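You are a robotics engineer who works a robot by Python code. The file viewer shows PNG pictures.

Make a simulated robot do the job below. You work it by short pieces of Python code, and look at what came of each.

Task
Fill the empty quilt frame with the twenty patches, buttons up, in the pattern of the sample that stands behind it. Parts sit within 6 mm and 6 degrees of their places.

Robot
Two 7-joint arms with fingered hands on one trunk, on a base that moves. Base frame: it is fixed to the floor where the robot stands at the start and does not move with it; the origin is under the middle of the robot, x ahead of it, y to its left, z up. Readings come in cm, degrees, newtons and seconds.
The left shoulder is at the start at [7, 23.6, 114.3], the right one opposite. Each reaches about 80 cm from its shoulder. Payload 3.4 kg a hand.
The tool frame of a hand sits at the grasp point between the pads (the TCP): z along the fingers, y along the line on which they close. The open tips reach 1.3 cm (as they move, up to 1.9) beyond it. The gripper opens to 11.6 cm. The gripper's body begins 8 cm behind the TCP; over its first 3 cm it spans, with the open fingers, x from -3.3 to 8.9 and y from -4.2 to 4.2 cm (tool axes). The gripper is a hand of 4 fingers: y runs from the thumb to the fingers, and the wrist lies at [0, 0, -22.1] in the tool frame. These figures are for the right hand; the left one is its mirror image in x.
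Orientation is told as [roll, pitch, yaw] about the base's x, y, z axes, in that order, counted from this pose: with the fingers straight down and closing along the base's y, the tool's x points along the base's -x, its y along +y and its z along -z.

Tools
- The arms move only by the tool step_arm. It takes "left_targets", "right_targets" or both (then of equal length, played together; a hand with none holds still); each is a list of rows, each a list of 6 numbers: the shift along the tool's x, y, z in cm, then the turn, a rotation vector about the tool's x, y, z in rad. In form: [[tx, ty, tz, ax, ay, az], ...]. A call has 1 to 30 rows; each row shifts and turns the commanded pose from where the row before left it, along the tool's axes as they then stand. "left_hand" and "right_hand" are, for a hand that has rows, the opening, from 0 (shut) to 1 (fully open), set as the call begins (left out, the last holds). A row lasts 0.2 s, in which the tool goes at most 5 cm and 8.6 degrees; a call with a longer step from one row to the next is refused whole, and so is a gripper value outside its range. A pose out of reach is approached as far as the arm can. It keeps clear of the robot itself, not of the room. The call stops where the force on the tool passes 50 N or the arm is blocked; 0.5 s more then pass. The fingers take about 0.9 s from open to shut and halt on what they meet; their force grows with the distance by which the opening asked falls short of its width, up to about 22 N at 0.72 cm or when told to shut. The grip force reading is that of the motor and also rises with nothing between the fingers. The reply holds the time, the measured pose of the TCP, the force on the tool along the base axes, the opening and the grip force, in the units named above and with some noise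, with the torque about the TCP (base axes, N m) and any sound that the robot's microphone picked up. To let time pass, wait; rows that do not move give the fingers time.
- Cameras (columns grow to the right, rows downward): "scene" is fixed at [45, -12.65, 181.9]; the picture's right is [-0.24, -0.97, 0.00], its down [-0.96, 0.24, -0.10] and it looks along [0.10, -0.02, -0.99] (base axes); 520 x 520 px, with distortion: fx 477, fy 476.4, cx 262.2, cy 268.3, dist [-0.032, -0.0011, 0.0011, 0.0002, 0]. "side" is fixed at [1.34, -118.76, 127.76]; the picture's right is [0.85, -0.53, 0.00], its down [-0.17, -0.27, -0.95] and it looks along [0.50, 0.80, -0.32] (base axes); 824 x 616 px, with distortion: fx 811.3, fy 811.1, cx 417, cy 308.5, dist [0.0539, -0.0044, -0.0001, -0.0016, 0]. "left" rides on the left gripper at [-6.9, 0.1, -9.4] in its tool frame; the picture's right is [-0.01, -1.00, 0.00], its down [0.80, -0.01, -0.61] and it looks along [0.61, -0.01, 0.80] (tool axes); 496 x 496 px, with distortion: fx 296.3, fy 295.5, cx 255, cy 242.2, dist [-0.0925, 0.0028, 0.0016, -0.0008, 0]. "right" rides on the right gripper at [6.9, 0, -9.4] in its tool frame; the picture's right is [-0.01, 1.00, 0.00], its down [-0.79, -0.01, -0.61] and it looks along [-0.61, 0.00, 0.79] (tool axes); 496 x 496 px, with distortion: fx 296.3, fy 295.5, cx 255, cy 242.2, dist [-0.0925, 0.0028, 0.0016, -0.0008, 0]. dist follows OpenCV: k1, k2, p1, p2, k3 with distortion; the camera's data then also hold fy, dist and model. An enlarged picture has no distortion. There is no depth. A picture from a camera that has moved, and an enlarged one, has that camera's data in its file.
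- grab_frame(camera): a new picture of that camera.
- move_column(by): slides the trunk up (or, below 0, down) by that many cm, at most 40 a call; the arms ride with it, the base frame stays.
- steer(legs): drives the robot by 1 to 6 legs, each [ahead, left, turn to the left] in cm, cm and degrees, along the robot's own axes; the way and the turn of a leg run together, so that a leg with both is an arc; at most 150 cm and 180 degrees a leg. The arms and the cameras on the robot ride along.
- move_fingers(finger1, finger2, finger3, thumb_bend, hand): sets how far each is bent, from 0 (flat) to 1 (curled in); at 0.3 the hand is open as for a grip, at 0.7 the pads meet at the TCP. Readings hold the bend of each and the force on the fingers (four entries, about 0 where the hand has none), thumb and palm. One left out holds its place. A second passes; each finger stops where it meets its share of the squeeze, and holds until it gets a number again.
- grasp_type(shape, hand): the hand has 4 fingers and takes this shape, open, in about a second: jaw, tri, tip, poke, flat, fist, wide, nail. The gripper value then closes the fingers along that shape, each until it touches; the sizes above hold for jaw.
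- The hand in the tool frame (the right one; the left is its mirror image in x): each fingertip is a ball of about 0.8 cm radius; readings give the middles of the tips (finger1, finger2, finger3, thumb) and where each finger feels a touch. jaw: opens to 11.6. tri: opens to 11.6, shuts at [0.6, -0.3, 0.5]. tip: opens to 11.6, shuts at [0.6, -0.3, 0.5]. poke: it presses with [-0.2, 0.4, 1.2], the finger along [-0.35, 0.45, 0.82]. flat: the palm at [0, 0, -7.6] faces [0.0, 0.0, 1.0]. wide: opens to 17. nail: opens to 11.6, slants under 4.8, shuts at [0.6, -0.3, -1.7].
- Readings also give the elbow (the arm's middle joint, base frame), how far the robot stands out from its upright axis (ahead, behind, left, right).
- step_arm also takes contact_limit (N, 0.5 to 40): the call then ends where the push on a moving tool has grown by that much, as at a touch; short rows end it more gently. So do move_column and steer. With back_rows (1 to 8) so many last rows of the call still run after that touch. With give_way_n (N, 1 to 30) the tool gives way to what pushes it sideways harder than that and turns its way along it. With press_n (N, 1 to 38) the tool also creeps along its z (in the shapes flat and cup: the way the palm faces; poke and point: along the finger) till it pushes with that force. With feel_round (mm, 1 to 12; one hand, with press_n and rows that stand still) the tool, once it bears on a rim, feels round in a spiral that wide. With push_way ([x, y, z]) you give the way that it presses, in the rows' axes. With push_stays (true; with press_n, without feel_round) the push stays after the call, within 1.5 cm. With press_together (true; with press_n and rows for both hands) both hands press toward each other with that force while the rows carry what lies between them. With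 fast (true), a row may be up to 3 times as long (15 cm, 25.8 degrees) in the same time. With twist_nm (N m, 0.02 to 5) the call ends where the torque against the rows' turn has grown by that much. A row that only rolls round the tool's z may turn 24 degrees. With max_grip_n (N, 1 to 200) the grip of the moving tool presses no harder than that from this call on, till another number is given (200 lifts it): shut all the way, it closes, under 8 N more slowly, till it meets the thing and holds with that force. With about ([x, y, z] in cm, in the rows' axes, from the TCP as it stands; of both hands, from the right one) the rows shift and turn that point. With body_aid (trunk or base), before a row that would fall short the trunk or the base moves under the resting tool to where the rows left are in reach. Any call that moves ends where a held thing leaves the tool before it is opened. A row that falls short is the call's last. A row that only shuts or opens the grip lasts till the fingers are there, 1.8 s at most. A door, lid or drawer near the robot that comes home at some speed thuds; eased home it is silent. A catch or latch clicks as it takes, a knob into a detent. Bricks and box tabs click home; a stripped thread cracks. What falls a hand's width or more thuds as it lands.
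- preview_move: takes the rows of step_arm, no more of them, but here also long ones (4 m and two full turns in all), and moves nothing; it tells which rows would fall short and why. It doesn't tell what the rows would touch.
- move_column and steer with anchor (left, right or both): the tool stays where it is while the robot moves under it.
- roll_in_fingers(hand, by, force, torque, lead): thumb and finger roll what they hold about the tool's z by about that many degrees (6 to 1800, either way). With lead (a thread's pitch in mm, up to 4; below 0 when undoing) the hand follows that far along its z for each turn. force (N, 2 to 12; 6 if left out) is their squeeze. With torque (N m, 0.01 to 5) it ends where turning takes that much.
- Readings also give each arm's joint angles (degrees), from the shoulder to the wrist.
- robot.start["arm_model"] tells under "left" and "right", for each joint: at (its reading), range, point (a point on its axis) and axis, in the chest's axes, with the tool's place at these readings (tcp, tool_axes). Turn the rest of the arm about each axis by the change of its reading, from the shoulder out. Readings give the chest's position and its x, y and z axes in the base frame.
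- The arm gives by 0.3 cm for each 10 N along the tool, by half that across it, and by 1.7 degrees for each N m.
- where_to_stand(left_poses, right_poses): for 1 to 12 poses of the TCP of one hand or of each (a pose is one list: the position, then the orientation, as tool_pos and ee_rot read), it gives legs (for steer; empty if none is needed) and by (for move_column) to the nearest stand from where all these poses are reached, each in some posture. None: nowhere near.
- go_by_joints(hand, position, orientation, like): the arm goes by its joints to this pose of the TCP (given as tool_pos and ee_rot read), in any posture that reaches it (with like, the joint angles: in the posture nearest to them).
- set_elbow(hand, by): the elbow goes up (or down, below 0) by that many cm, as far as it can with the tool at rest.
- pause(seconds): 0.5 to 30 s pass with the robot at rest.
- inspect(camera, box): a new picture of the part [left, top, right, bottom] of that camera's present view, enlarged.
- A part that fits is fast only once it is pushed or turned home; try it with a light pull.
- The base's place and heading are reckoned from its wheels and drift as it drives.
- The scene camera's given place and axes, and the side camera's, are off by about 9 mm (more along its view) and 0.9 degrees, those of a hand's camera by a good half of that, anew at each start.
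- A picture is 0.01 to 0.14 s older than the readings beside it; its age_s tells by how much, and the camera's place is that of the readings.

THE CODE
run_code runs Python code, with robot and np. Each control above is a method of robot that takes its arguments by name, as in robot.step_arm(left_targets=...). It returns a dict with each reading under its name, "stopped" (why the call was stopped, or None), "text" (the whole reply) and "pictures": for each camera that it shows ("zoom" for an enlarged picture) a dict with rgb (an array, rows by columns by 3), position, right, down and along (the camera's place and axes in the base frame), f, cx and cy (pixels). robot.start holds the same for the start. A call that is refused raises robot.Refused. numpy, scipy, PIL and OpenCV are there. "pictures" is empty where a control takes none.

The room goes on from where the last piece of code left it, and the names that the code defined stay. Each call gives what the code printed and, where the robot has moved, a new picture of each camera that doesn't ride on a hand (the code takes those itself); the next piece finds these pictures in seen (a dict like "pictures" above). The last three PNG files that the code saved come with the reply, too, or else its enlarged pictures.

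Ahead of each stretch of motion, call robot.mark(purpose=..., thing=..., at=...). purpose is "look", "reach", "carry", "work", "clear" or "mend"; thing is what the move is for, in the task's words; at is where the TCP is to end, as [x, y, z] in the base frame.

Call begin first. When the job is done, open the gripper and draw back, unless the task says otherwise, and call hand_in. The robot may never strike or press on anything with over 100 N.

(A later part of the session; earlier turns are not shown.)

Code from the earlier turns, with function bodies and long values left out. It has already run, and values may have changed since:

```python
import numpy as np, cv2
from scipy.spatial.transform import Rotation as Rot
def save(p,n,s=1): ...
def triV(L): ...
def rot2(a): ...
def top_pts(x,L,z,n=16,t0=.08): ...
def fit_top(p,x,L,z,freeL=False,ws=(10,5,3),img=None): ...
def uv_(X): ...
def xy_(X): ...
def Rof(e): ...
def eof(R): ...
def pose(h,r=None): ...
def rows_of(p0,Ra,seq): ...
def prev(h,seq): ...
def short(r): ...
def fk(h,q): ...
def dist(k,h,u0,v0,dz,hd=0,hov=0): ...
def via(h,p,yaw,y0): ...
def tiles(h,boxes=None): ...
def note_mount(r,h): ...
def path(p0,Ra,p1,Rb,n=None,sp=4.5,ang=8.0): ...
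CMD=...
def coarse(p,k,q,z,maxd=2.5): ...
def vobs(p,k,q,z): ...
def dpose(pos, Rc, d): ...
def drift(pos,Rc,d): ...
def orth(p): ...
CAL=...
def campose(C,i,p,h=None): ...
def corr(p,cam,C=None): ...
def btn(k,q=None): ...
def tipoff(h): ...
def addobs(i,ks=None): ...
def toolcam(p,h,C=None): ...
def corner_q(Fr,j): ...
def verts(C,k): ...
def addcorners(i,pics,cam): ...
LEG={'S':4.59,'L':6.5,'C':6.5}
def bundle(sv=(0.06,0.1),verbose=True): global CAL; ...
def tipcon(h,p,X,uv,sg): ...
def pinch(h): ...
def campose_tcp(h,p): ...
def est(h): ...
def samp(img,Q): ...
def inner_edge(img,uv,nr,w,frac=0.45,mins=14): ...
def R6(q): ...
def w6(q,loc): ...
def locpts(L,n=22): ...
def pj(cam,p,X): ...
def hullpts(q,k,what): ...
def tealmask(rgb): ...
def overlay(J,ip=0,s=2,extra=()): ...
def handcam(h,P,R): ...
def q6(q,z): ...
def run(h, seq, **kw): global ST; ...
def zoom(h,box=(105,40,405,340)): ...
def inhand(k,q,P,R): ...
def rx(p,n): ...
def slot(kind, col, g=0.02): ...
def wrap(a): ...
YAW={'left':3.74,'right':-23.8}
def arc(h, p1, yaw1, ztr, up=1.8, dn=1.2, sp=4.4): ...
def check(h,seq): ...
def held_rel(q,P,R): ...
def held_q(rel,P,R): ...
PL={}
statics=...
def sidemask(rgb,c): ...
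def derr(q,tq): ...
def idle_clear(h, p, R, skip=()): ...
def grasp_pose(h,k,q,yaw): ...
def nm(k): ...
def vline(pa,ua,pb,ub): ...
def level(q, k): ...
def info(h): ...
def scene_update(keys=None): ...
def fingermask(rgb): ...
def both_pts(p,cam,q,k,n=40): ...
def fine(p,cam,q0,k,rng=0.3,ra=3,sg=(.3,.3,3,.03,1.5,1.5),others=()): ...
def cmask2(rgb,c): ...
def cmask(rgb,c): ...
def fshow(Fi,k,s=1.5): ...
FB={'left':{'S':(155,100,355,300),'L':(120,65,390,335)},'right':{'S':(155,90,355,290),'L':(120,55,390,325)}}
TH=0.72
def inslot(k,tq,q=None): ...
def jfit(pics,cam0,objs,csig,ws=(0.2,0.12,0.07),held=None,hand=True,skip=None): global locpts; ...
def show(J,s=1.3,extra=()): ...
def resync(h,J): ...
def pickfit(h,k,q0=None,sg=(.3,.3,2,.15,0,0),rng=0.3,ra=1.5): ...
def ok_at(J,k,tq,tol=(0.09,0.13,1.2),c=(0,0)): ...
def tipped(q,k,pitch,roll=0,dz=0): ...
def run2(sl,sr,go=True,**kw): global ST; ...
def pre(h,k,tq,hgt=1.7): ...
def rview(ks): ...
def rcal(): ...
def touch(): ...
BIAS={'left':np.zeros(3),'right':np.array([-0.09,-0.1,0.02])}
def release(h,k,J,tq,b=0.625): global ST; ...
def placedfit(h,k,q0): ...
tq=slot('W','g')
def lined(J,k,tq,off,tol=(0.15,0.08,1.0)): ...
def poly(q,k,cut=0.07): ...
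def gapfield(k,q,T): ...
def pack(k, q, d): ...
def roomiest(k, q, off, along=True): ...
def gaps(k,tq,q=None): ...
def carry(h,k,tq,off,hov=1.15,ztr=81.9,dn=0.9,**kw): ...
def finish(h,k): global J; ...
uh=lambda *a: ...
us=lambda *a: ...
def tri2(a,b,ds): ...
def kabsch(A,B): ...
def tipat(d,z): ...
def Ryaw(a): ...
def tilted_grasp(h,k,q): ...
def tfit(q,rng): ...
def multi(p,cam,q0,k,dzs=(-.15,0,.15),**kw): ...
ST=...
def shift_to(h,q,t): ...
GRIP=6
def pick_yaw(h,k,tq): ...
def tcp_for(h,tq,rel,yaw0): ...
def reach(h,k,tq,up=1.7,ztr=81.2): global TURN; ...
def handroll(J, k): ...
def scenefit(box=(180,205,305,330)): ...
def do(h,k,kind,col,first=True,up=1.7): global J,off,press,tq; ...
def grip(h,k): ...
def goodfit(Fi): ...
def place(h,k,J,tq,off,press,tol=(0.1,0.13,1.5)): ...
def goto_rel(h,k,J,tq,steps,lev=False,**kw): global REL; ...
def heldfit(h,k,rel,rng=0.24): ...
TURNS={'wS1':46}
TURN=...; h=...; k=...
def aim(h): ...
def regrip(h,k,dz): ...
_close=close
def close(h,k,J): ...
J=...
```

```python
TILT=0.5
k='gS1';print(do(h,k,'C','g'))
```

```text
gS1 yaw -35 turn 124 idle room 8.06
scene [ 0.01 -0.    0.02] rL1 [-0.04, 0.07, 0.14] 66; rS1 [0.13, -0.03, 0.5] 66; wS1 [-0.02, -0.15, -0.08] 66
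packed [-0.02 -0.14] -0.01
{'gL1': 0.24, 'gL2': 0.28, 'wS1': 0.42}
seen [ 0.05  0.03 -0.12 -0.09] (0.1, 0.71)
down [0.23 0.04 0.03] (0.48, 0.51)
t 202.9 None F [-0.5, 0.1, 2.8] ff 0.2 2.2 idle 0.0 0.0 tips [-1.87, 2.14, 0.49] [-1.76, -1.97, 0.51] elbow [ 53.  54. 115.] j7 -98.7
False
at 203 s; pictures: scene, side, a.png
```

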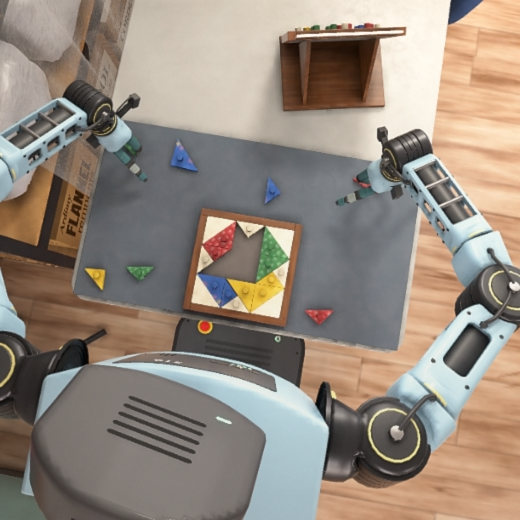

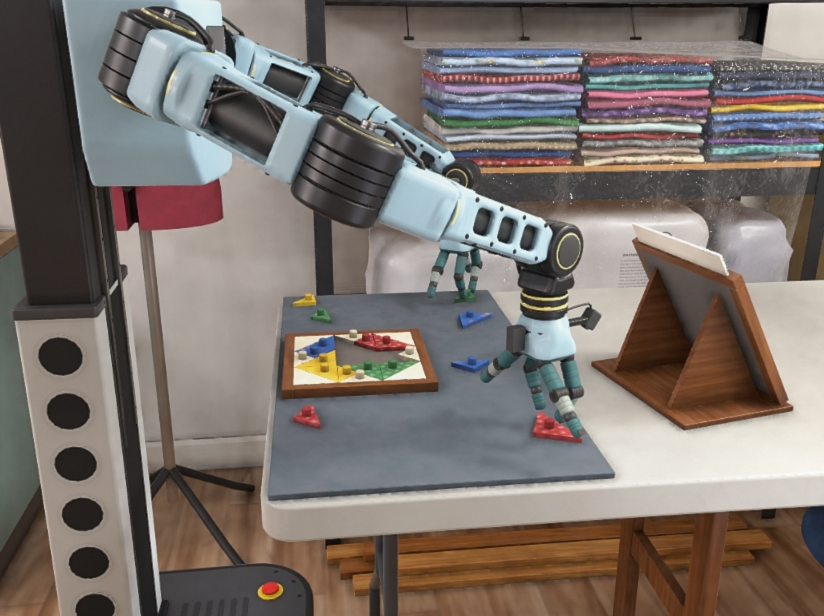

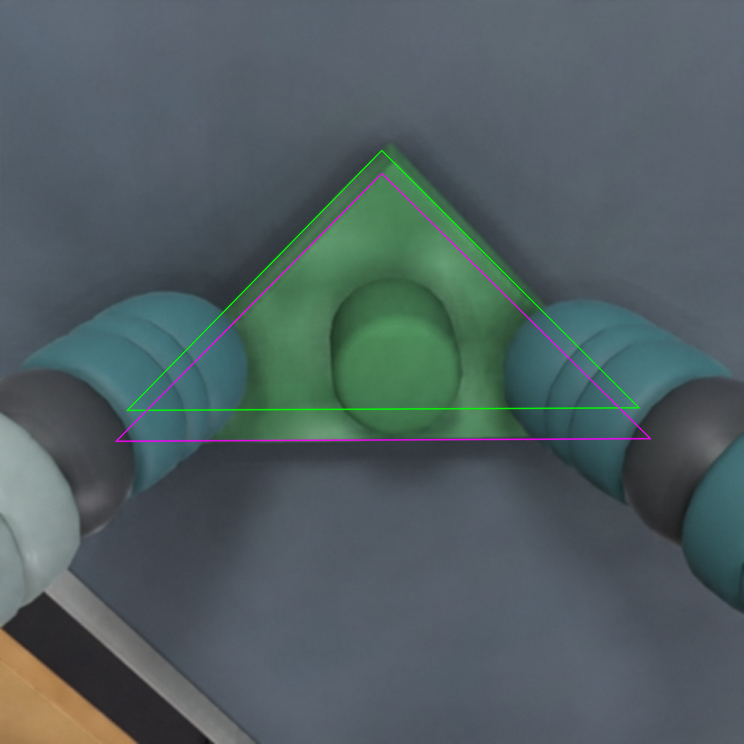

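```python
def settle_fit(h,k,rel):
    P,R=est(h);q0=held_q(rel,P,R);q0[4:]=0
    Fi=multi(zoom(h,FB[h][k[1]]),handcam(h,P,R),q0,k,dzs=(-.1,0,.1),rng=0.3,ra=1.5,sg=(.3,.3,2,.07,0,0))
    J=dict(Q={k:Fi['q']},P=P,R=R,Fi=Fi,N=(Fi['n'],Fi['r'],Fi['score']));e=inhand(k,Fi['q'],P,R)[:3]-aim(h);print('down',e,J['N'][1:]);return J,e
def finalgrip(h,k,rel):
    J,e=settle_fit(h,k,rel)
    if J['Fi']['r']<0.35 and max(ST[h+'_finger forces'])<0.3 and (abs(e[0])>0.1 or e[2]>0.07 or abs(e[1])>0.22) and np.abs(e).max()<0.4:
        d=e*[1,1,0.8 if e[2]>0.04 else 0];run(h,[(CMD[h][0]+J['R']@d,CMD[h][1])]);J,e=settle_fit(h,k,held_rel(J['Q'][k],J['P']+J['R']@d,J['R']))
    if max(ST[h+'_finger forces'])>0.3 or abs(e[0])>0.12 or abs(e[1])>0.25 or e[2]>0.08 or J['Fi']['r']>0.4: info(h);save(fshow(J['Fi'],k,1.1),'a.png');globals()['JG']=J;return None
    return close(h,k,J)
def grip(h,k):
    J=pickfit(h,k,sg=(.3,.3,2,.08,0,0),rng=0.4);qq=J['Q'][k];print('seen',qq[:4]-q6(CAL['P'][k],CAL['z'])[:4],J['N'][1:])
    if J['Fi']['score']<0.45 or J['Fi']['r']>0.6 or abs(qq[3]-CAL['z'])>0.3: save(fshow(J['Fi'],k,1.1),'a.png');return None
    CMD[h]=(J['P'],CMD[h][1]);pn=aim(h)+[0,0,0.04];pg=np.r_[btn(k,qq),qq[3]]-J['R']@pn
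    run(h,[(pg+[0,0,0.7],CMD[h][1]),(pg+[0,0,0.15],CMD[h][1]),(pg,CMD[h][1])],max_grip_n=GRIP)
    return finalgrip(h,k,held_rel(qq,pg,J['R']))
run(h,[(CMD[h][0]+[0,0,0.18],CMD[h][1])]);info(h)
qq=JG['Q'][k].copy();qq[:2]=CAL['P'][k][:2];qq[3]=CAL['z'];J=finalgrip(h,k,held_rel(qq,*est(h)))
if J: print(finish(h,k))
```

```text
t 203.6 None F [0.9, -0.2, 0.6] ff 0.1 0.0 idle 0.1 0.0 tips [-1.92, 2.27, 0.51] [-1.84, -2.0, 0.37] elbow [ 53.  54. 115.] j7 -98.5
down [0.13 0.   0.04] (0.14, 0.65)
down [0.11 0.01 0.09] (0.17, 0.67)
t 203.8 None F [-0.4, -0.4, 0.1] ff 0.1 0.0 idle 0.1 0.0 tips [-1.92, 2.27, 0.51] [-1.84, -1.9, 0.54] elbow [ 53.  54. 115.] j7 -98.5
at 204 s; pictures: scene, side, a.png
```

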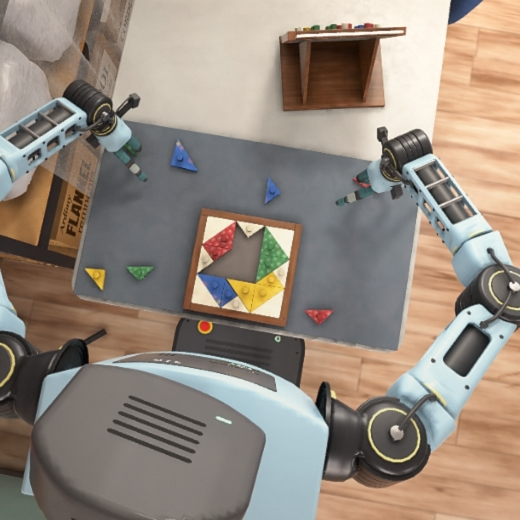

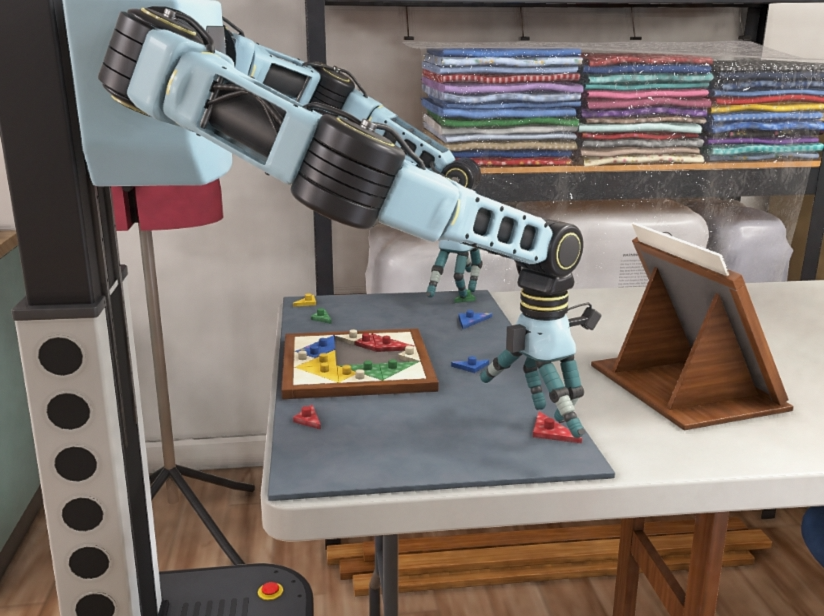

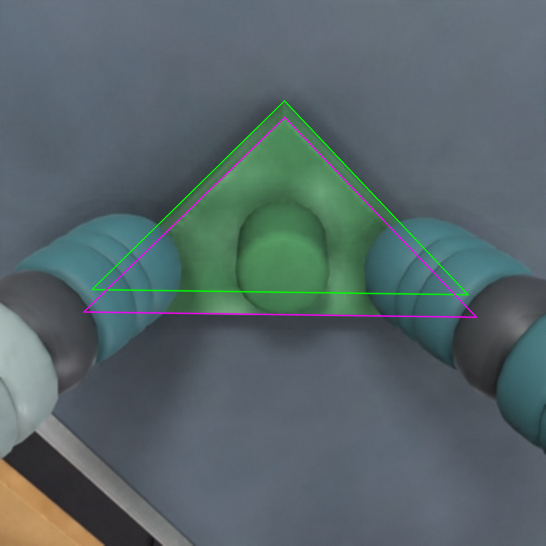

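```python
import inspect as _i
J,e=settle_fit(h,k,held_rel(JG['Q'][k],JG['P'],JG['R']));print(e)
JG=J
J=close(h,k,JG)
if J: print(finish(h,k))
```

```text
down [0.11 0.01 0.08] (0.18, 0.67)
[0.11 0.01 0.08]
t 205.0 None F [0.6, 0.9, 0.1] ff 0.4 0.5 idle 0.0 0.1 tips [-1.85, 1.94, 0.4] [-1.96, -0.99, 0.5] elbow [ 53.  54. 115.] j7 -98.3
['left_touch: [[-1.9, 1.07, 0.49], -, -, [-1.86, -0.36, 0.5]]']
held [-1.74  0.28  1.65 -0.66 -0.06  0.28] (0.21, 0.42)
at 205 s; pictures: scene, side, a.png
```

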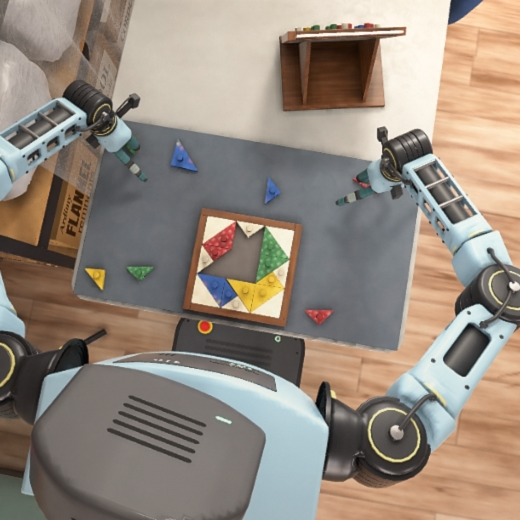

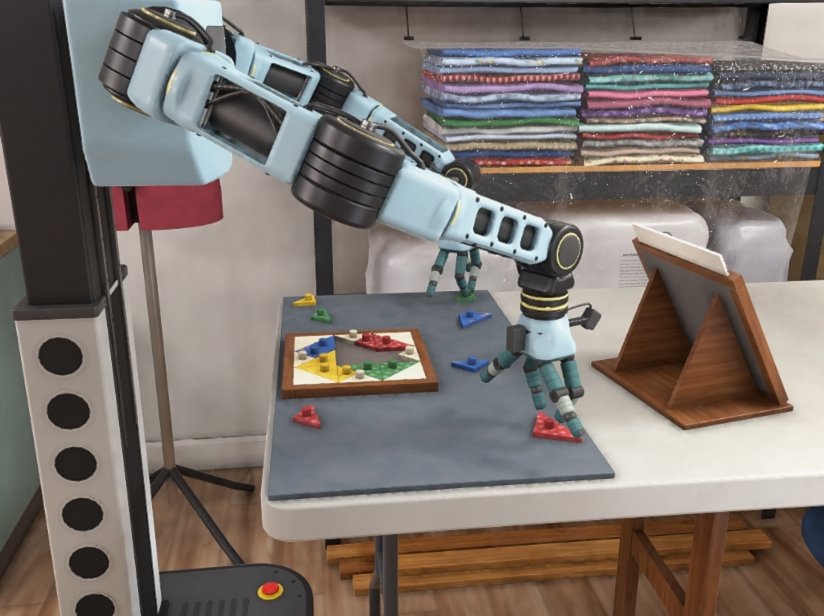

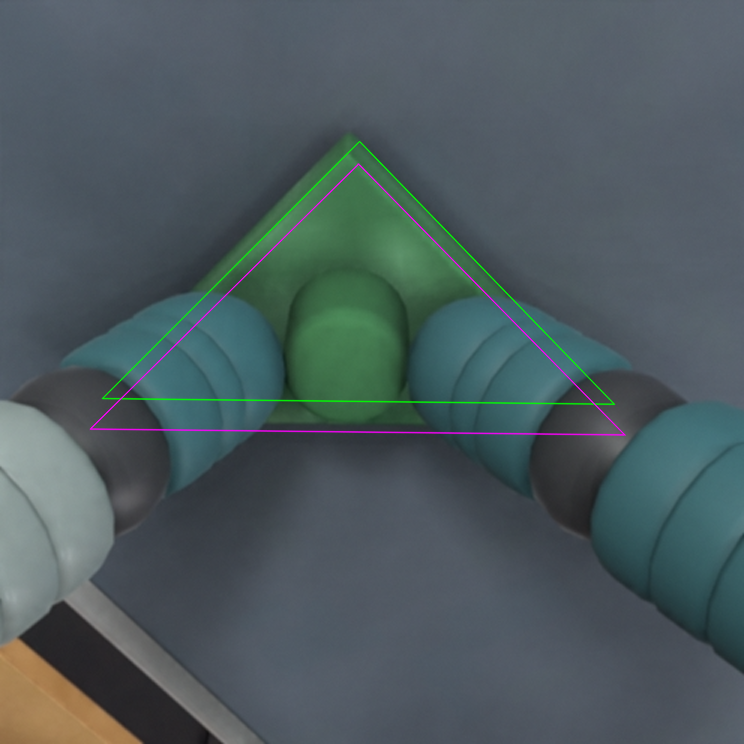

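```python
P,R=est(h);q0=JG['Q'][k].copy();q0[4:]=0
pz=zoom(h,FB[h][k[1]]);cam=handcam(h,P,R);res=[]
for dx in(0,-0.1,-0.2):
  for dy in(0,0.1,0.2):
    for dz in (0,0.1):
      q=q0.copy();d=R@np.array([dx,dy,-dz]);q[:2]+=d[:2];q[3]+=d[2]
      f=fine(pz,cam,q,k,rng=0.16,ra=1.5,sg=(.3,.3,2,.07,0,0));res.append(f);print(dx,dy,dz,inhand(k,f['q'],P,R),f['r'],f['score'],f['n'])
f=max(res,key=lambda f:f['score']-0.3*f['r']);save(fshow(f,k),'a.png');print(aim(h),BIAS)
```

```text
0 0 0 [-1.85  0.39  1.67 -0.68  0.02  0.44] 0.21 0.59 [18, 2, 17, 22, 0, 22]
0 0 0.1 [-1.87  0.39  1.61 -0.68  0.02  0.4 ] 0.25 0.57 [18, 2, 17, 22, 0, 22]
0 0.1 0 [-1.84  0.39  1.68 -0.68  0.02  0.46] 0.22 0.6 [18, 3, 17, 22, 0, 22]
0 0.1 0.1 [-1.87  0.39  1.61 -0.68  0.02  0.46] 0.23 0.57 [18, 2, 17, 22, 0, 22]
0 0.2 0 [-1.84  0.39  1.68 -0.68  0.02  0.47] 0.22 0.57 [18, 3, 17, 22, 0, 22]
0 0.2 0.1 [-1.86  0.39  1.63 -0.68  0.02  0.44] 0.24 0.55 [17, 3, 17, 21, 0, 22]
-0.1 0 0 [-1.84  0.39  1.68 -0.68  0.02  0.45] 0.21 0.61 [18, 3, 17, 22, 0, 22]
-0.1 0 0.1 [-1.85  0.39  1.64 -0.68  0.02  0.42] 0.24 0.6 [18, 4, 17, 22, 0, 22]
-0.1 0.1 0 [-1.84  0.39  1.68 -0.68  0.02  0.46] 0.22 0.63 [18, 4, 17, 22, 0, 22]
-0.1 0.1 0.1 [-1.86  0.39  1.63 -0.68  0.02  0.43] 0.24 0.59 [18, 3, 17, 22, 0, 22]
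-0.1 0.2 0 [-1.84  0.39  1.68 -0.68  0.02  0.46] 0.22 0.59 [18, 4, 17, 22, 0, 22]
-0.1 0.2 0.1 [-1.86  0.39  1.63 -0.68  0.02  0.47] 0.23 0.58 [18, 3, 17, 22, 0, 22]
-0.2 0 0 [-1.84  0.39  1.68 -0.68  0.02  0.46] 0.19 0.59 [18, 5, 17, 22, 0, 22]
-0.2 0 0.1 [-1.85  0.39  1.64 -0.68  0.02  0.42] 0.24 0.58 [18, 4, 17, 22, 0, 22]
-0.2 0.1 0 [-1.84  0.39  1.68 -0.68  0.02  0.46] 0.2 0.59 [18, 4, 17, 22, 0, 22]
-0.2 0.1 0.1 [-1.85  0.39  1.65 -0.68  0.02  0.44] 0.24 0.58 [18, 5, 17, 22, 0, 22]
-0.2 0.2 0 [-1.84  0.39  1.68 -0.68  0.02  0.46] 0.22 0.56 [18, 5, 17, 22, 0, 22]
-0.2 0.2 0.1 [-1.85  0.39  1.65 -0.68  0.02  0.45] 0.23 0.56 [18, 5, 17, 22, 0, 22]
[-1.9  -0.03  1.56] {'left': array([0., 0., 0.]), 'right': array([-0.03, -0.07,  0.  ])}
at 205 s; pictures: a.png
```

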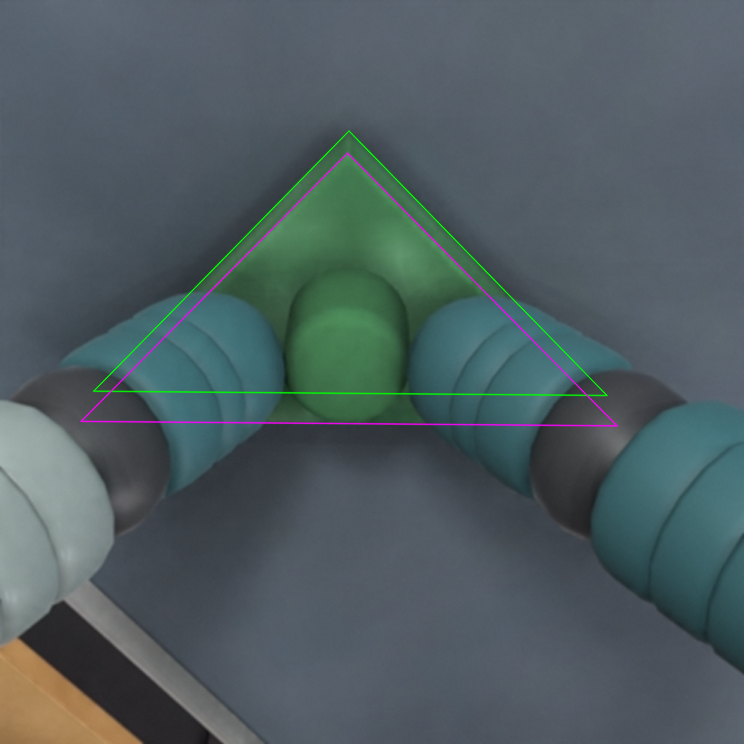

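```python
JG=dict(Q={k:f['q']},P=P,R=R,Fi=f,N=(f['n'],f['r'],f['score']))
J=_close(h,k,JG)
if J: save(fshow(J['Fi'],k),'b.png');print(finish(h,k))
```

```text
t 205.9 None F [-0.9, 0.4, 0.1] ff 1.1 1.3 idle 0.1 0.0 tips [-1.88, 1.84, 0.49] [-1.84, -0.85, 0.51] elbow [ 53.  54. 115.] j7 -98.3
['left_touch: [[-1.83, 1.11, 0.49], -, -, [-1.87, -0.34, 0.58]]']
held [-1.85  0.39  1.68 -0.65  0.05  0.58] (0.24, 0.62)
t 210.3 None F [-0.5, -0.5, 0.1] ff 0.9 0.9 idle 0.0 0.0 tips [-1.88, 1.84, 0.49] [-1.84, -0.85, 0.51] elbow [ 57.  38. 110.] j7 82.6
fine [-1.95  0.39  1.68 -0.53 -3.55  2.43] 0.15 0.51 cam [ 0.05  0.09 -0.1  -0.01 -0.04  0.05] 666 err [-0.01  0.6   1.65  1.08  0.26 -3.72]
None F [-0.7, 0.0, 0.9] 0.8 0.9 fine [-1.95  0.39  1.68 -0.48 -4.06  2.39] 0.26 0.53 err [ 0.26  0.76  0.05  0.96 -0.23 -0.51] {'gL1': 0.26, 'gL2': 0.29, 'wS1': 0.45}
stopped in row 3 (left hand): the held thing left the tool; the commanded pose is now the measured one F [0.0, 0.9, -0.4] 0.9 0.2 fine [-2.07  0.45  1.66  2.33 -5.7   1.83] 0.34 0.59 err [ 0.04  0.03 -0.43  0.27  2.65 -1.69] {'wC3': 0.07, 'gL1': 0.01, 'gL2': 0.17, 'wS1': 0.09, 'rail': 0.04}
resync [ 0.21  4.01 63.7 ]
False
at 213 s; pictures: scene, side, b.png, a.png
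```

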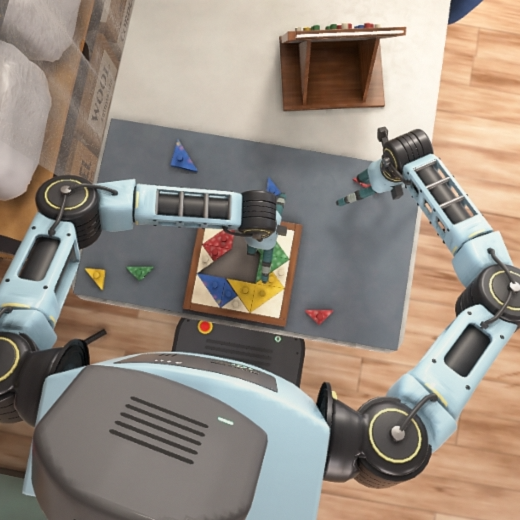

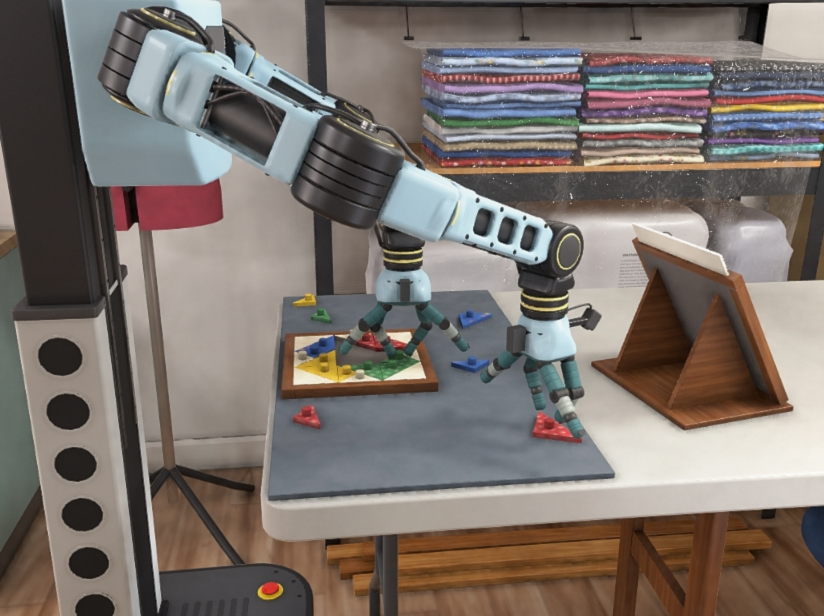

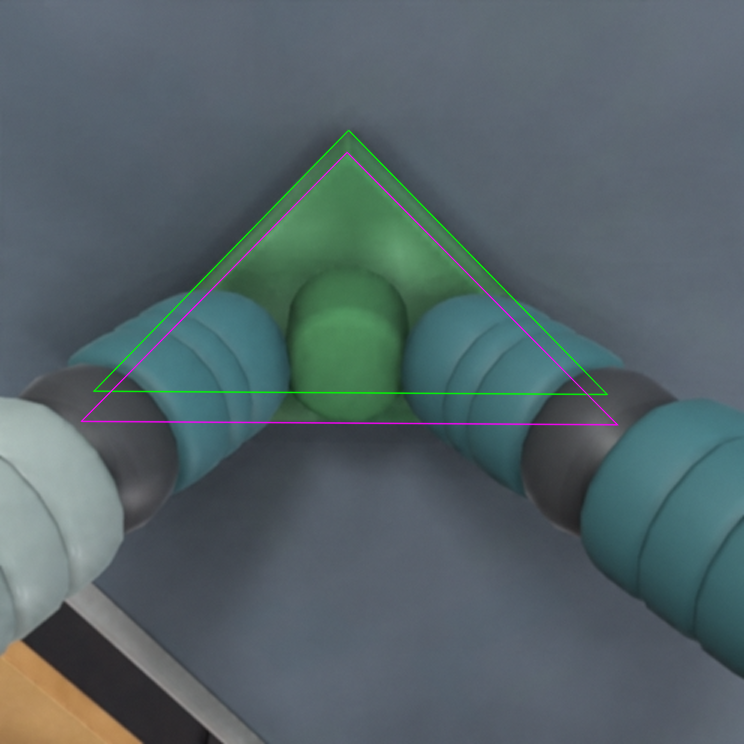

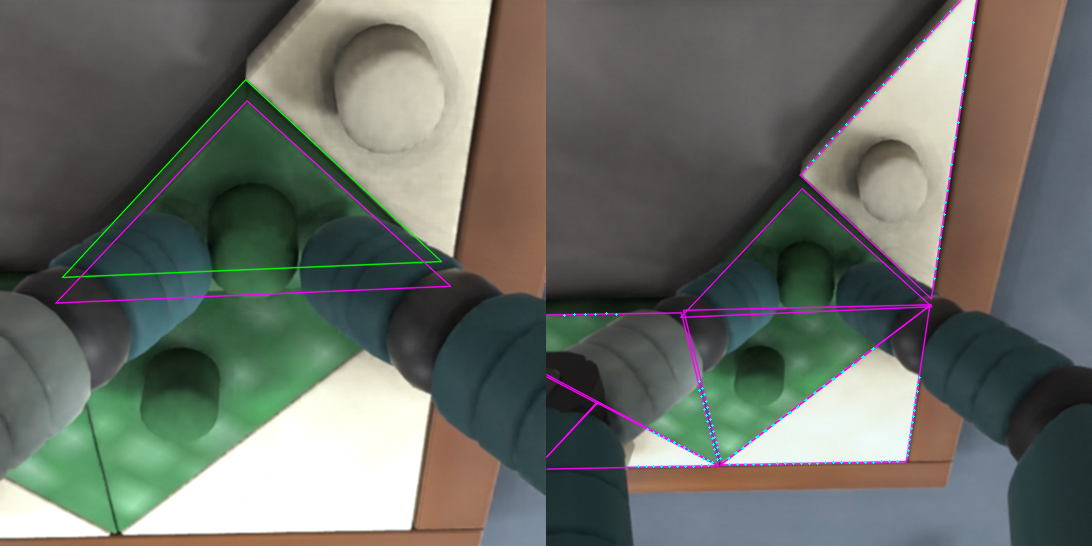

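```python
J=release(h,k,J,tq);print(ST[h+'_finger forces']);save(zoom(h)['rgb'],'a.png');print(gaps(k,tq,PL[k][0]))
print(CAL['P'])
```

```text
t 214.4 None F [0.4, 0.0, 0.7] ff 0.1 0.0 idle 0.0 0.0 tips [-1.89, 2.28, 0.47] [-1.87, -1.94, 0.4] elbow [ 57.  39. 110.] j7 79.3
(66, 0.34) placed [ 0.06  0.02 -0.13]
[0.1, 0.0, 0.0, 0.0, 0.0, 0.0]
{'wC3': 0.1, 'gL1': 0.04, 'gL2': 0.17, 'wS1': 0.08, 'rail': 0.03}
{'gS1': array([ 91.12,   7.8 , -58.46]), 'wS1': array([ 84.14,  11.21, 110.08]), 'wS2': array([75.27,  2.18, -6.87]), 'yS1': array([ 62.84,  21.46, -63.73]), 'gS2': array([ 61.51,  11.87, 165.68]), 'rS1': array([ 76.82, -31.23, 142.49]), 'bS1': array([  72.11,  -21.29, -112.37]), 'wS3': array([ 68.76, -26.57,  66.31]), 'bS2': array([ 53.33, -46.53,  55.56]), 'wS4': array([ 45.56, -40.47, -59.55]), 'yS2': array([  39.49,  -36.37, -175.81]), 'rS2': array([ 42.24, -24.69, 165.36]), 'bL1': array([ 84.71,  -3.3 , 107.48]), 'yL1': array([ 79.28, -15.52,   3.76]), 'bL2': array([71.53, 11.91, 55.59]), 'rL1': array([ 69.33,   2.74, 147.26]), 'gL1': array([ 66.49, -32.79,  76.51]), 'rL2': array([ 68.75, -44.6 , 178.69]), 'gL2': array([ 58.29, -39.01,  39.19]), 'yL2': array([  48.59,  -29.19, -179.18])}
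at 214 s; pictures: scene, side, a.png
```

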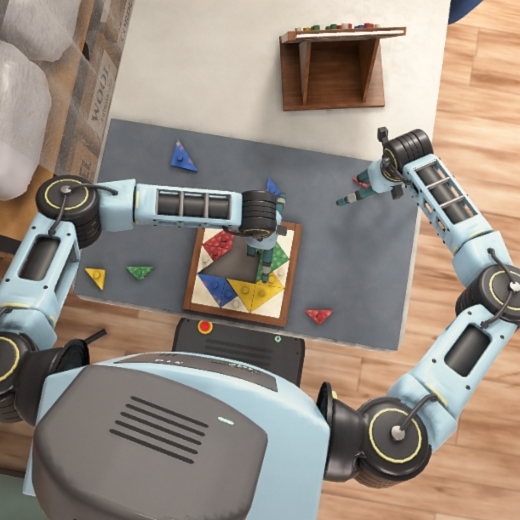

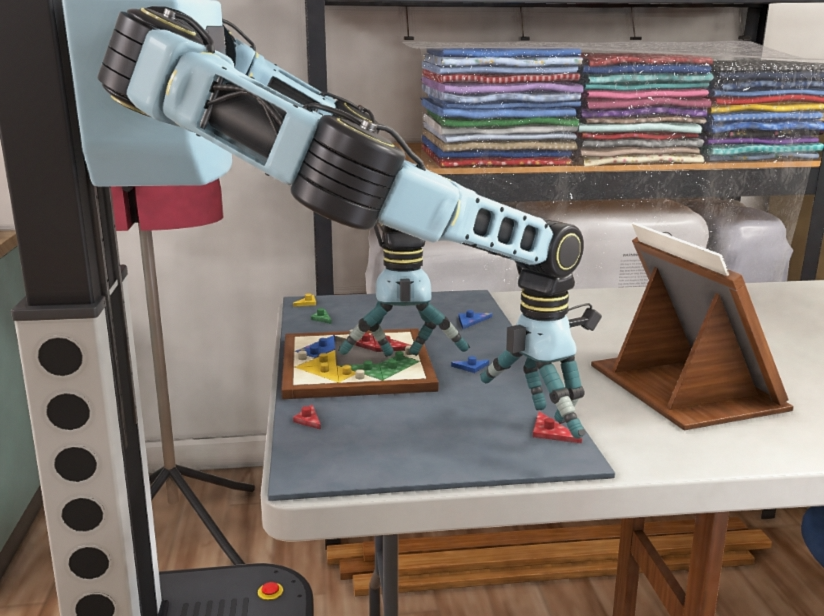

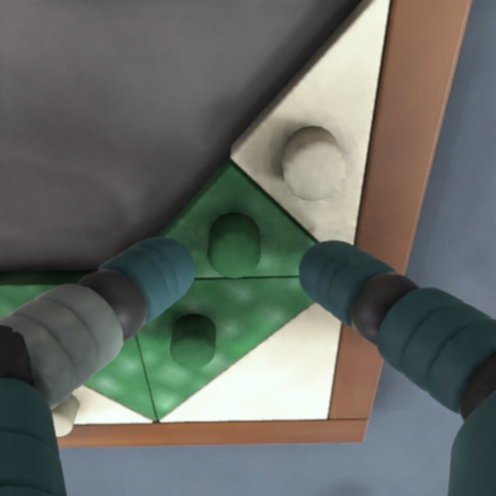

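```python
h,k='left','bL1';print(do(h,k,'B','b'))
```

```text
bL1 yaw -49 turn 93 idle room 9
scene [ 0.01 -0.    0.02] rS1 [0.13, -0.02, 0.52] 66; gS1 [0.1, -0.05, -0.18] 65
packed [-0.06 -0.09] -0.01
room [0.26 0.66] 0.26
seen [-0.06  0.06 -0.05 -0.01] (0.12, 0.71)
down [-0.04 -0.11  0.04] (0.23, 0.69)
t 221.1 None F [0.1, -0.6, -0.3] ff 0.5 0.6 idle 0.0 0.1 tips [-1.9, 1.83, 0.61] [-1.84, -0.91, 0.57] elbow [ 56.  50. 115.] j7 -94.0
['left_touch: [[-1.89, 1.09, 0.62], -, -, [-1.84, -0.29, 0.48]]']
held [-1.93 -0.07  1.6   0.51 -0.15 -0.49] (0.34, 0.43)
t 222.5 None F [0.1, 0.7, 0.1] ff 1.1 1.2 idle 0.0 0.0 tips [-1.9, 1.83, 0.61] [-2.01, -1.02, 0.45] elbow [ 56.  50. 115.] j7 -94.0
['left_touch: [[-1.95, 1.16, 0.58], -, -, [-1.91, -0.27, 0.56]]']
held [-1.97  0.36  1.62  0.51 -0.11 -0.5 ] (0.29, 0.46)
t 224.3 stopped in row 7 (left hand): the held thing left the tool; the commanded pose is now the measured one F [-0.1, 0.5, 0.3] ff 0.5 0.7 idle 0.0 0.1 tips [-1.89, 1.66, 0.49] [-1.89, -0.93, 0.36] elbow [ 55.  52. 116.] j7 -43.7
fine [-1.99  0.23  1.64  4.4  -8.51 -0.1 ] 0.39 0.48 cam [-0.02 -0.01 -0.14  0.02 -0.07  0.08] 94 err [-17.89   5.54 -63.85   2.69  -5.97  -6.88]
resync [  0.74  -0.1  -43.48]
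False
at 224 s; pictures: scene, side, a.png
```

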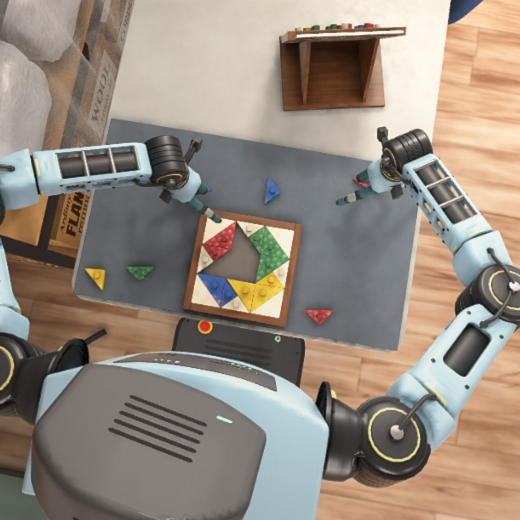

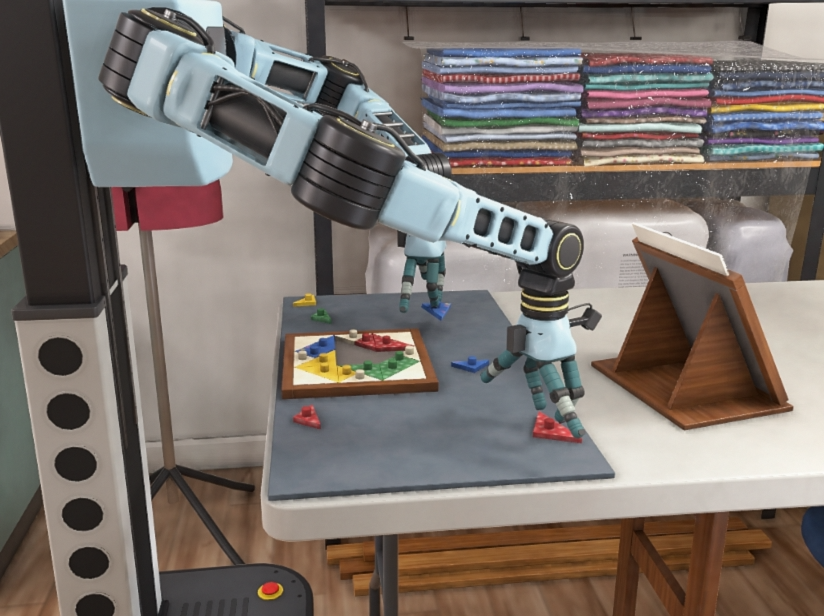

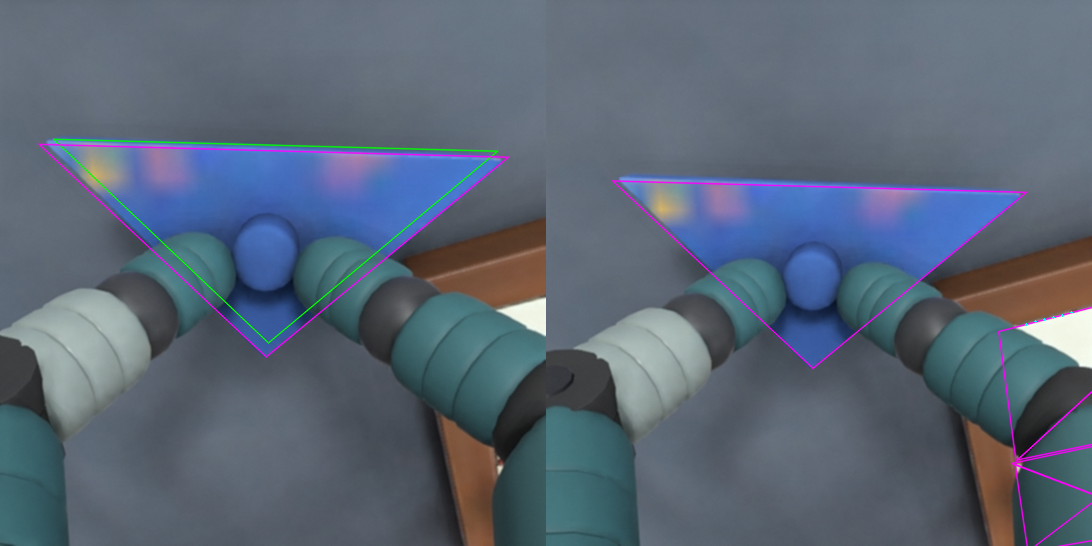

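```python
print(ST['text'][:1500])
P,R=est(h);pz=zoom(h,FB[h][k[1]]);cam=handcam(h,P,R);q0=JG['Fi']['q'];res=[]
for pt in(-8,-4,0,4,8):
    f=fine(pz,cam,tipped(q0,k,pt,0),k,rng=0.4,sg=(.3,.3,3,.15,5,5));res.append(f);print(pt,inhand(k,f['q'],P,R),f['r'],f['score'],f['n'])
f=max(res,key=lambda f:f['score']-0.3*f['r']);save(fshow(f,k),'a.png')
z=robot.inspect(camera='side',box=[385,255,485,335]);save(z['pictures']['zoom']['rgb'],'b.png')
```

```text
t: 224.3
left_tool_pos: [74.74, -2.72, 81.95]
left_ee_rot: [0.7, -0.1, -43.5]
left_ft_force: [-0.1, 0.5, 0.3]
left_ft_torque: [0.02, 0.0, 0.01]
left_finger_gap: 1.21
left_gripper_force: 0.6
left_shape: fingers
left_bend: [0.64, 0.0, 0.0, 0.68]
left_finger forces: [0.5, 0.0, 0.1, 0.1, 0.7, 0.0]
left_fingertips: [[-1.89, 1.66, 0.49], [1.94, 9.2, -1.22], [1.95, -9.17, -1.19], [-1.89, -0.93, 0.36]]
left_touch: [[-1.98, 0.94, 0.56], -, -, [-2.1, -0.3, 0.52]]
left_joint angles: [75.7, 38.6, -106.1, 99.5, -107.1, 68.1, -43.7]
left_elbow: [71.21, 24.9, 116.42]
right_tool_pos: [66.54, -44.55, 79.66]
right_ee_rot: [0.7, 0.1, 178.7]
right_ft_force: [-0.3, 0.0, -0.2]
right_ft_torque: [0.02, -0.02, 0.01]
right_finger_gap: 2.65
right_gripper_force: 0.1
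right_shape: fingers
right_bend: [0.61, 0.0, 0.0, 0.61]
right_finger forces: [0.1, 0.0, 0.1, 0.0, 0.0, 0.1]
right_fingertips: [[1.9, 2.09, 0.47], [-1.77, 9.57, -1.45], [-1.85, -9.68, -1.41], [1.77, -2.0, 0.44]]
right_joint angles: [65.3, 42.0, -90.1, 72.6, -104.2, 68.8, -79.0]
right_elbow: [38.07, -45.86, 113.56]
left joints allow a turn about the tool's z of: [130.0, -220.0]
trunk travel left (down, up): [-73.6, 20.4]
robot x, y, heading: [28.95, 1.63, -23.8]
stands out: [61.9, 26.3, 45.6, 46.1]
chest position: [29.57, 1.29, 123.01]
chest axes: [[0.9155, -0.4022, -0.0035], [0.4022, 0.9155, 0.0], [0.0032, -0.0014, 1.0]]
stopped in row 7 (left hand): the held thing left the tool; the commanded pose is now the measured one
-8 [ -2.08   0.19   1.59   2.12 -10.78  -1.57] 0.17 0.64 [25, 33, 25, 0, 1, 0]
-4 [ -2.08   0.19   1.59   2.05 -10.75  -1.59] 0.17 0.71 [25, 34, 25, 0, 1, 0]
0 [ -2.     0.21   1.69   4.3  -10.96  -0.97] 0.3 0.65 [25, 25, 25, 0, 35, 0]
4 [ -2.     0.21   1.69   4.37 -10.91  -0.95] 0.28 0.52 [25, 25, 25, 0, 34, 0]
8 [ -1.93   0.23   1.78   5.36 -10.16  -0.6 ] 0.24 0.41 [25, 4, 16, 0, 37, 0]
at 224 s; pictures: a.png, b.png
```

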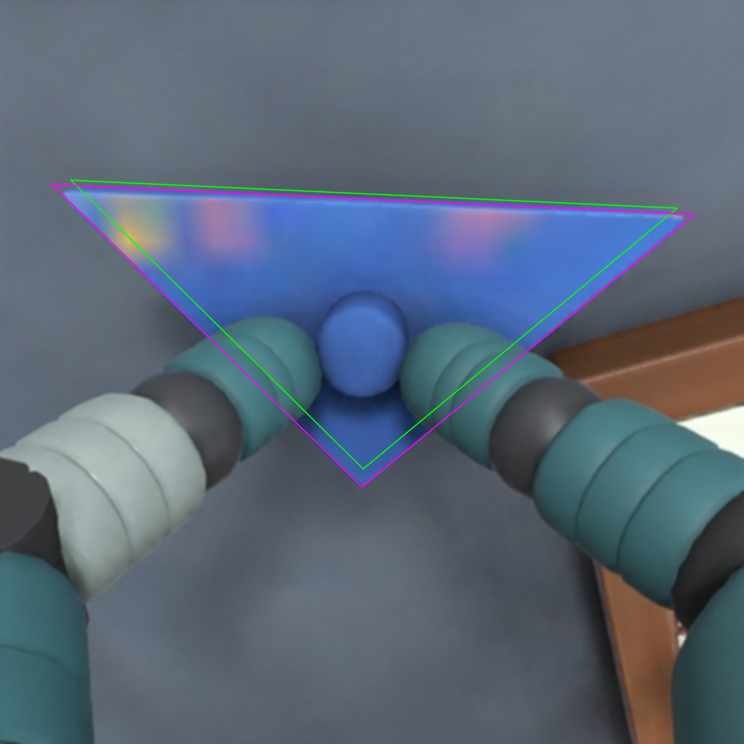

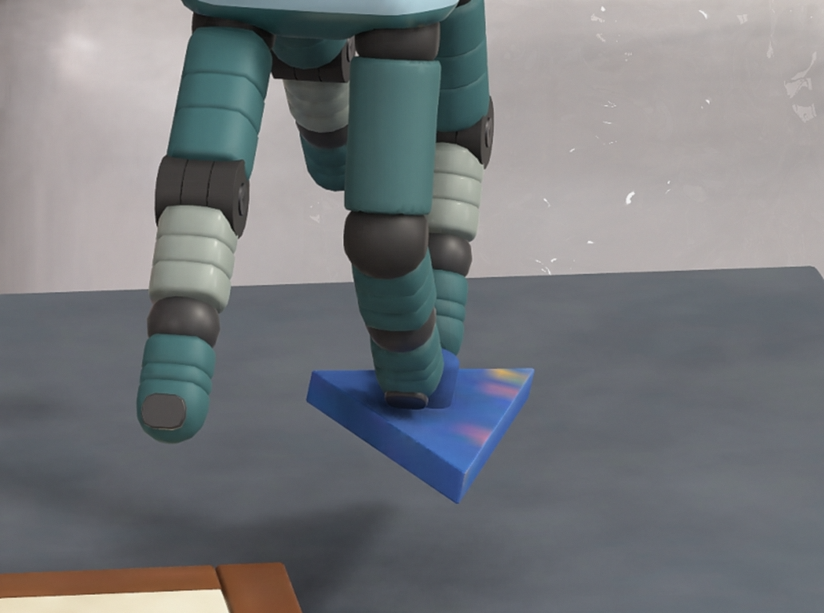

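```python
f=res[1];q=f['q'];print(q,TH,CAL['F'])
V=w6(q,np.c_[triV(LEG['L']),np.zeros(3)]);Fr=CAL['F']
print([(rot2(-Fr[2])@(v[:2]-Fr[:2])).round(2) for v in V],V[:,2])
print(idle_clear(h,P-[0,0,3.65],R,[k]),P,CMD[h][0])
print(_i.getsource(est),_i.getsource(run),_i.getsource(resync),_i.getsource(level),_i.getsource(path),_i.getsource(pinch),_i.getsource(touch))
```

```text
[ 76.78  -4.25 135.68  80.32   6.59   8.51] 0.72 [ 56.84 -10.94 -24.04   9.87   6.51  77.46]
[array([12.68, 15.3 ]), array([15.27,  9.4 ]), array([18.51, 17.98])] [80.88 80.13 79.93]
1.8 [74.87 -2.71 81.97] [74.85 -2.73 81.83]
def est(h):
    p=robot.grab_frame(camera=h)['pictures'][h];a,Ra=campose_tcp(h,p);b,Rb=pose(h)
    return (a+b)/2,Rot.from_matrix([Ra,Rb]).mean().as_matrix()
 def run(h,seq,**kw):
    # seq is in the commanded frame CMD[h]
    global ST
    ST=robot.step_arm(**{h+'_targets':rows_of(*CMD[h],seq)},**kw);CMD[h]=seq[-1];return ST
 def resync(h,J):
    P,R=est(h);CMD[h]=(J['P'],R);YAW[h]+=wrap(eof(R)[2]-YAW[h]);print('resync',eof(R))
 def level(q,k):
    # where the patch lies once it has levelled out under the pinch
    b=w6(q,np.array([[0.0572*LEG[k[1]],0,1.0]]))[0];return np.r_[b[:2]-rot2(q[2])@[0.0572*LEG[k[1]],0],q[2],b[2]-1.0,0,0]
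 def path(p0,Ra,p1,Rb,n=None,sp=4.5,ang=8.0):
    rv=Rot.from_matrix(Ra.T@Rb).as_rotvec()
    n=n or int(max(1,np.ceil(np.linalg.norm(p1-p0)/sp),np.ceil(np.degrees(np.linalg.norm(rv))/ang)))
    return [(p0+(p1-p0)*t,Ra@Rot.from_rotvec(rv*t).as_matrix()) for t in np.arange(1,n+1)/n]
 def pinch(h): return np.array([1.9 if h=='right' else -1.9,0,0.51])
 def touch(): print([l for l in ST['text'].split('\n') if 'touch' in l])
at 224 s; pictures: none, as the robot has not moved
```

```python
p0,Ra=CMD[h];Rn=Ryaw(YAW[h]);pg=np.r_[p0[:2],CAL['z']+1.60]
robot.mark(purpose='mend',thing=nm(k),at=pg.tolist())
run(h,[(pg+[0,0,1.6],Rn),(pg+[0,0,0.7],Rn),(pg+[0,0,0.25],Rn),(pg,Rn)]);info(h);touch()
P,R=est(h);q0=level(q,k);q0[3]=CAL['z']+P[2]-pg[2]
J,e=settle_fit(h,k,held_rel(q0,P,R));save(fshow(J['Fi'],k),'a.png');JG=J;print(P,pg)
```

```text
t 225.7 None F [0.4, -0.6, -0.2] ff 0.7 0.6 idle 0.1 0.0 tips [-1.89, 1.66, 0.49] [-1.83, -1.02, 0.63] elbow [ 55.  51. 115.] j7 -44.5
['left_touch: [[-1.98, 1.01, 0.65], -, -, [-2.0, -0.28, 0.61]]']
down [-0.34  0.35  0.19] (0.26, 0.66)
[74.89 -2.58 78.43] [74.85 -2.73 78.29]
at 226 s; pictures: scene, side, a.png
```

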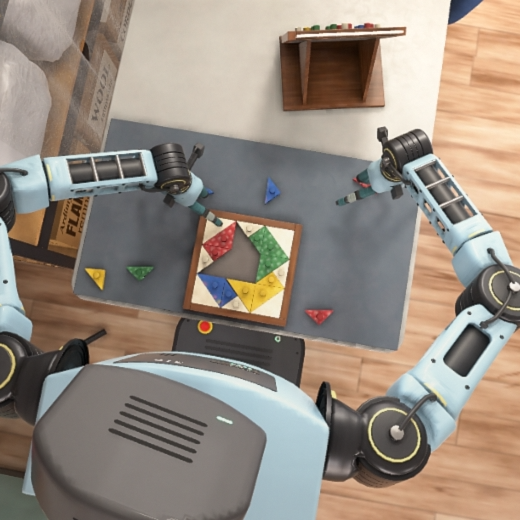

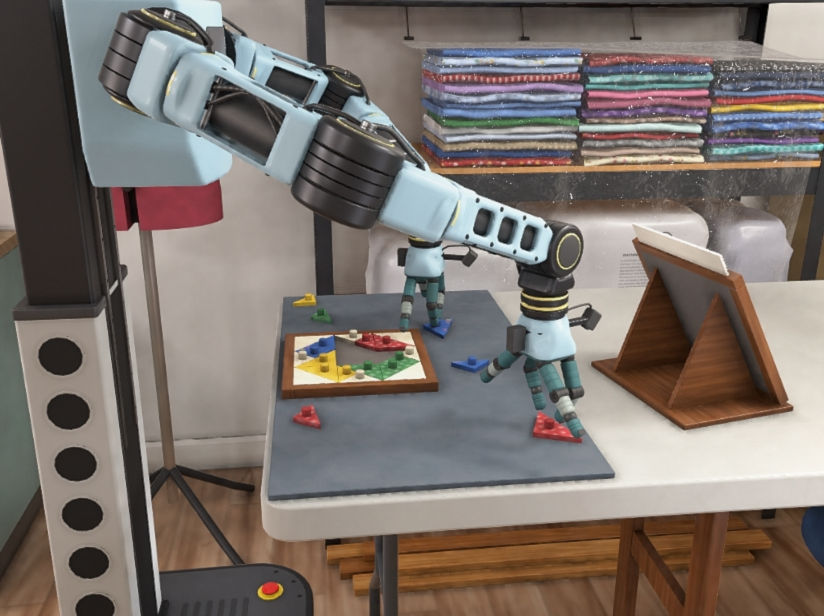

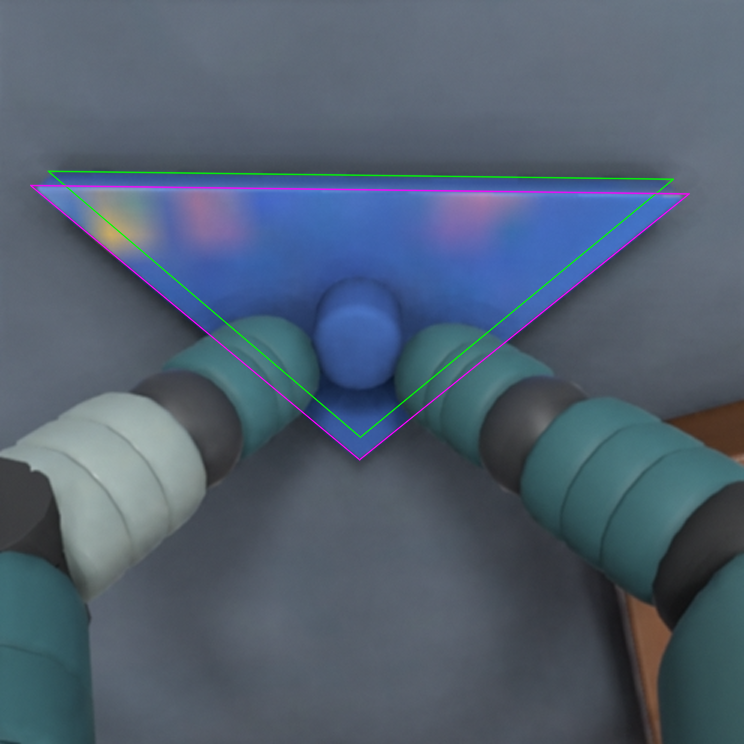

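```python
ST=robot.move_fingers(finger1=0.615,thumb_bend=0.625,hand=h);info(h)
J,e=settle_fit(h,k,held_rel(J['Q'][k],J['P'],J['R']))
d=e*[1,1,0.9]
if J['Fi']['r']<0.35 and max(ST[h+'_finger forces'])<0.3 and np.abs(e).max()<0.6:
    run(h,[(CMD[h][0]+J['R']@d,CMD[h][1])]);J,e=settle_fit(h,k,held_rel(J['Q'][k],J['P']+J['R']@d,J['R']));info(h)
JG=J;save(fshow(J['Fi'],k),'a.png')
```

```text
t 227.1 None F [0.7, -1.0, -0.7] ff 0.0 0.0 idle 0.0 0.0 tips [-1.91, 2.12, 0.51] [-1.75, -1.93, 0.47] elbow [ 55.  51. 115.] j7 -44.5
down [-0.31  0.37  0.2 ] (0.24, 0.7)
down [-0.06  0.04  0.03] (0.28, 0.7)
t 227.7 None F [-0.2, 1.1, 0.4] ff 0.0 0.1 idle 0.0 0.1 tips [-1.91, 2.12, 0.51] [-1.75, -1.93, 0.47] elbow [ 55.  51. 115.] j7 -45.5
at 228 s; pictures: scene, side, a.png
```

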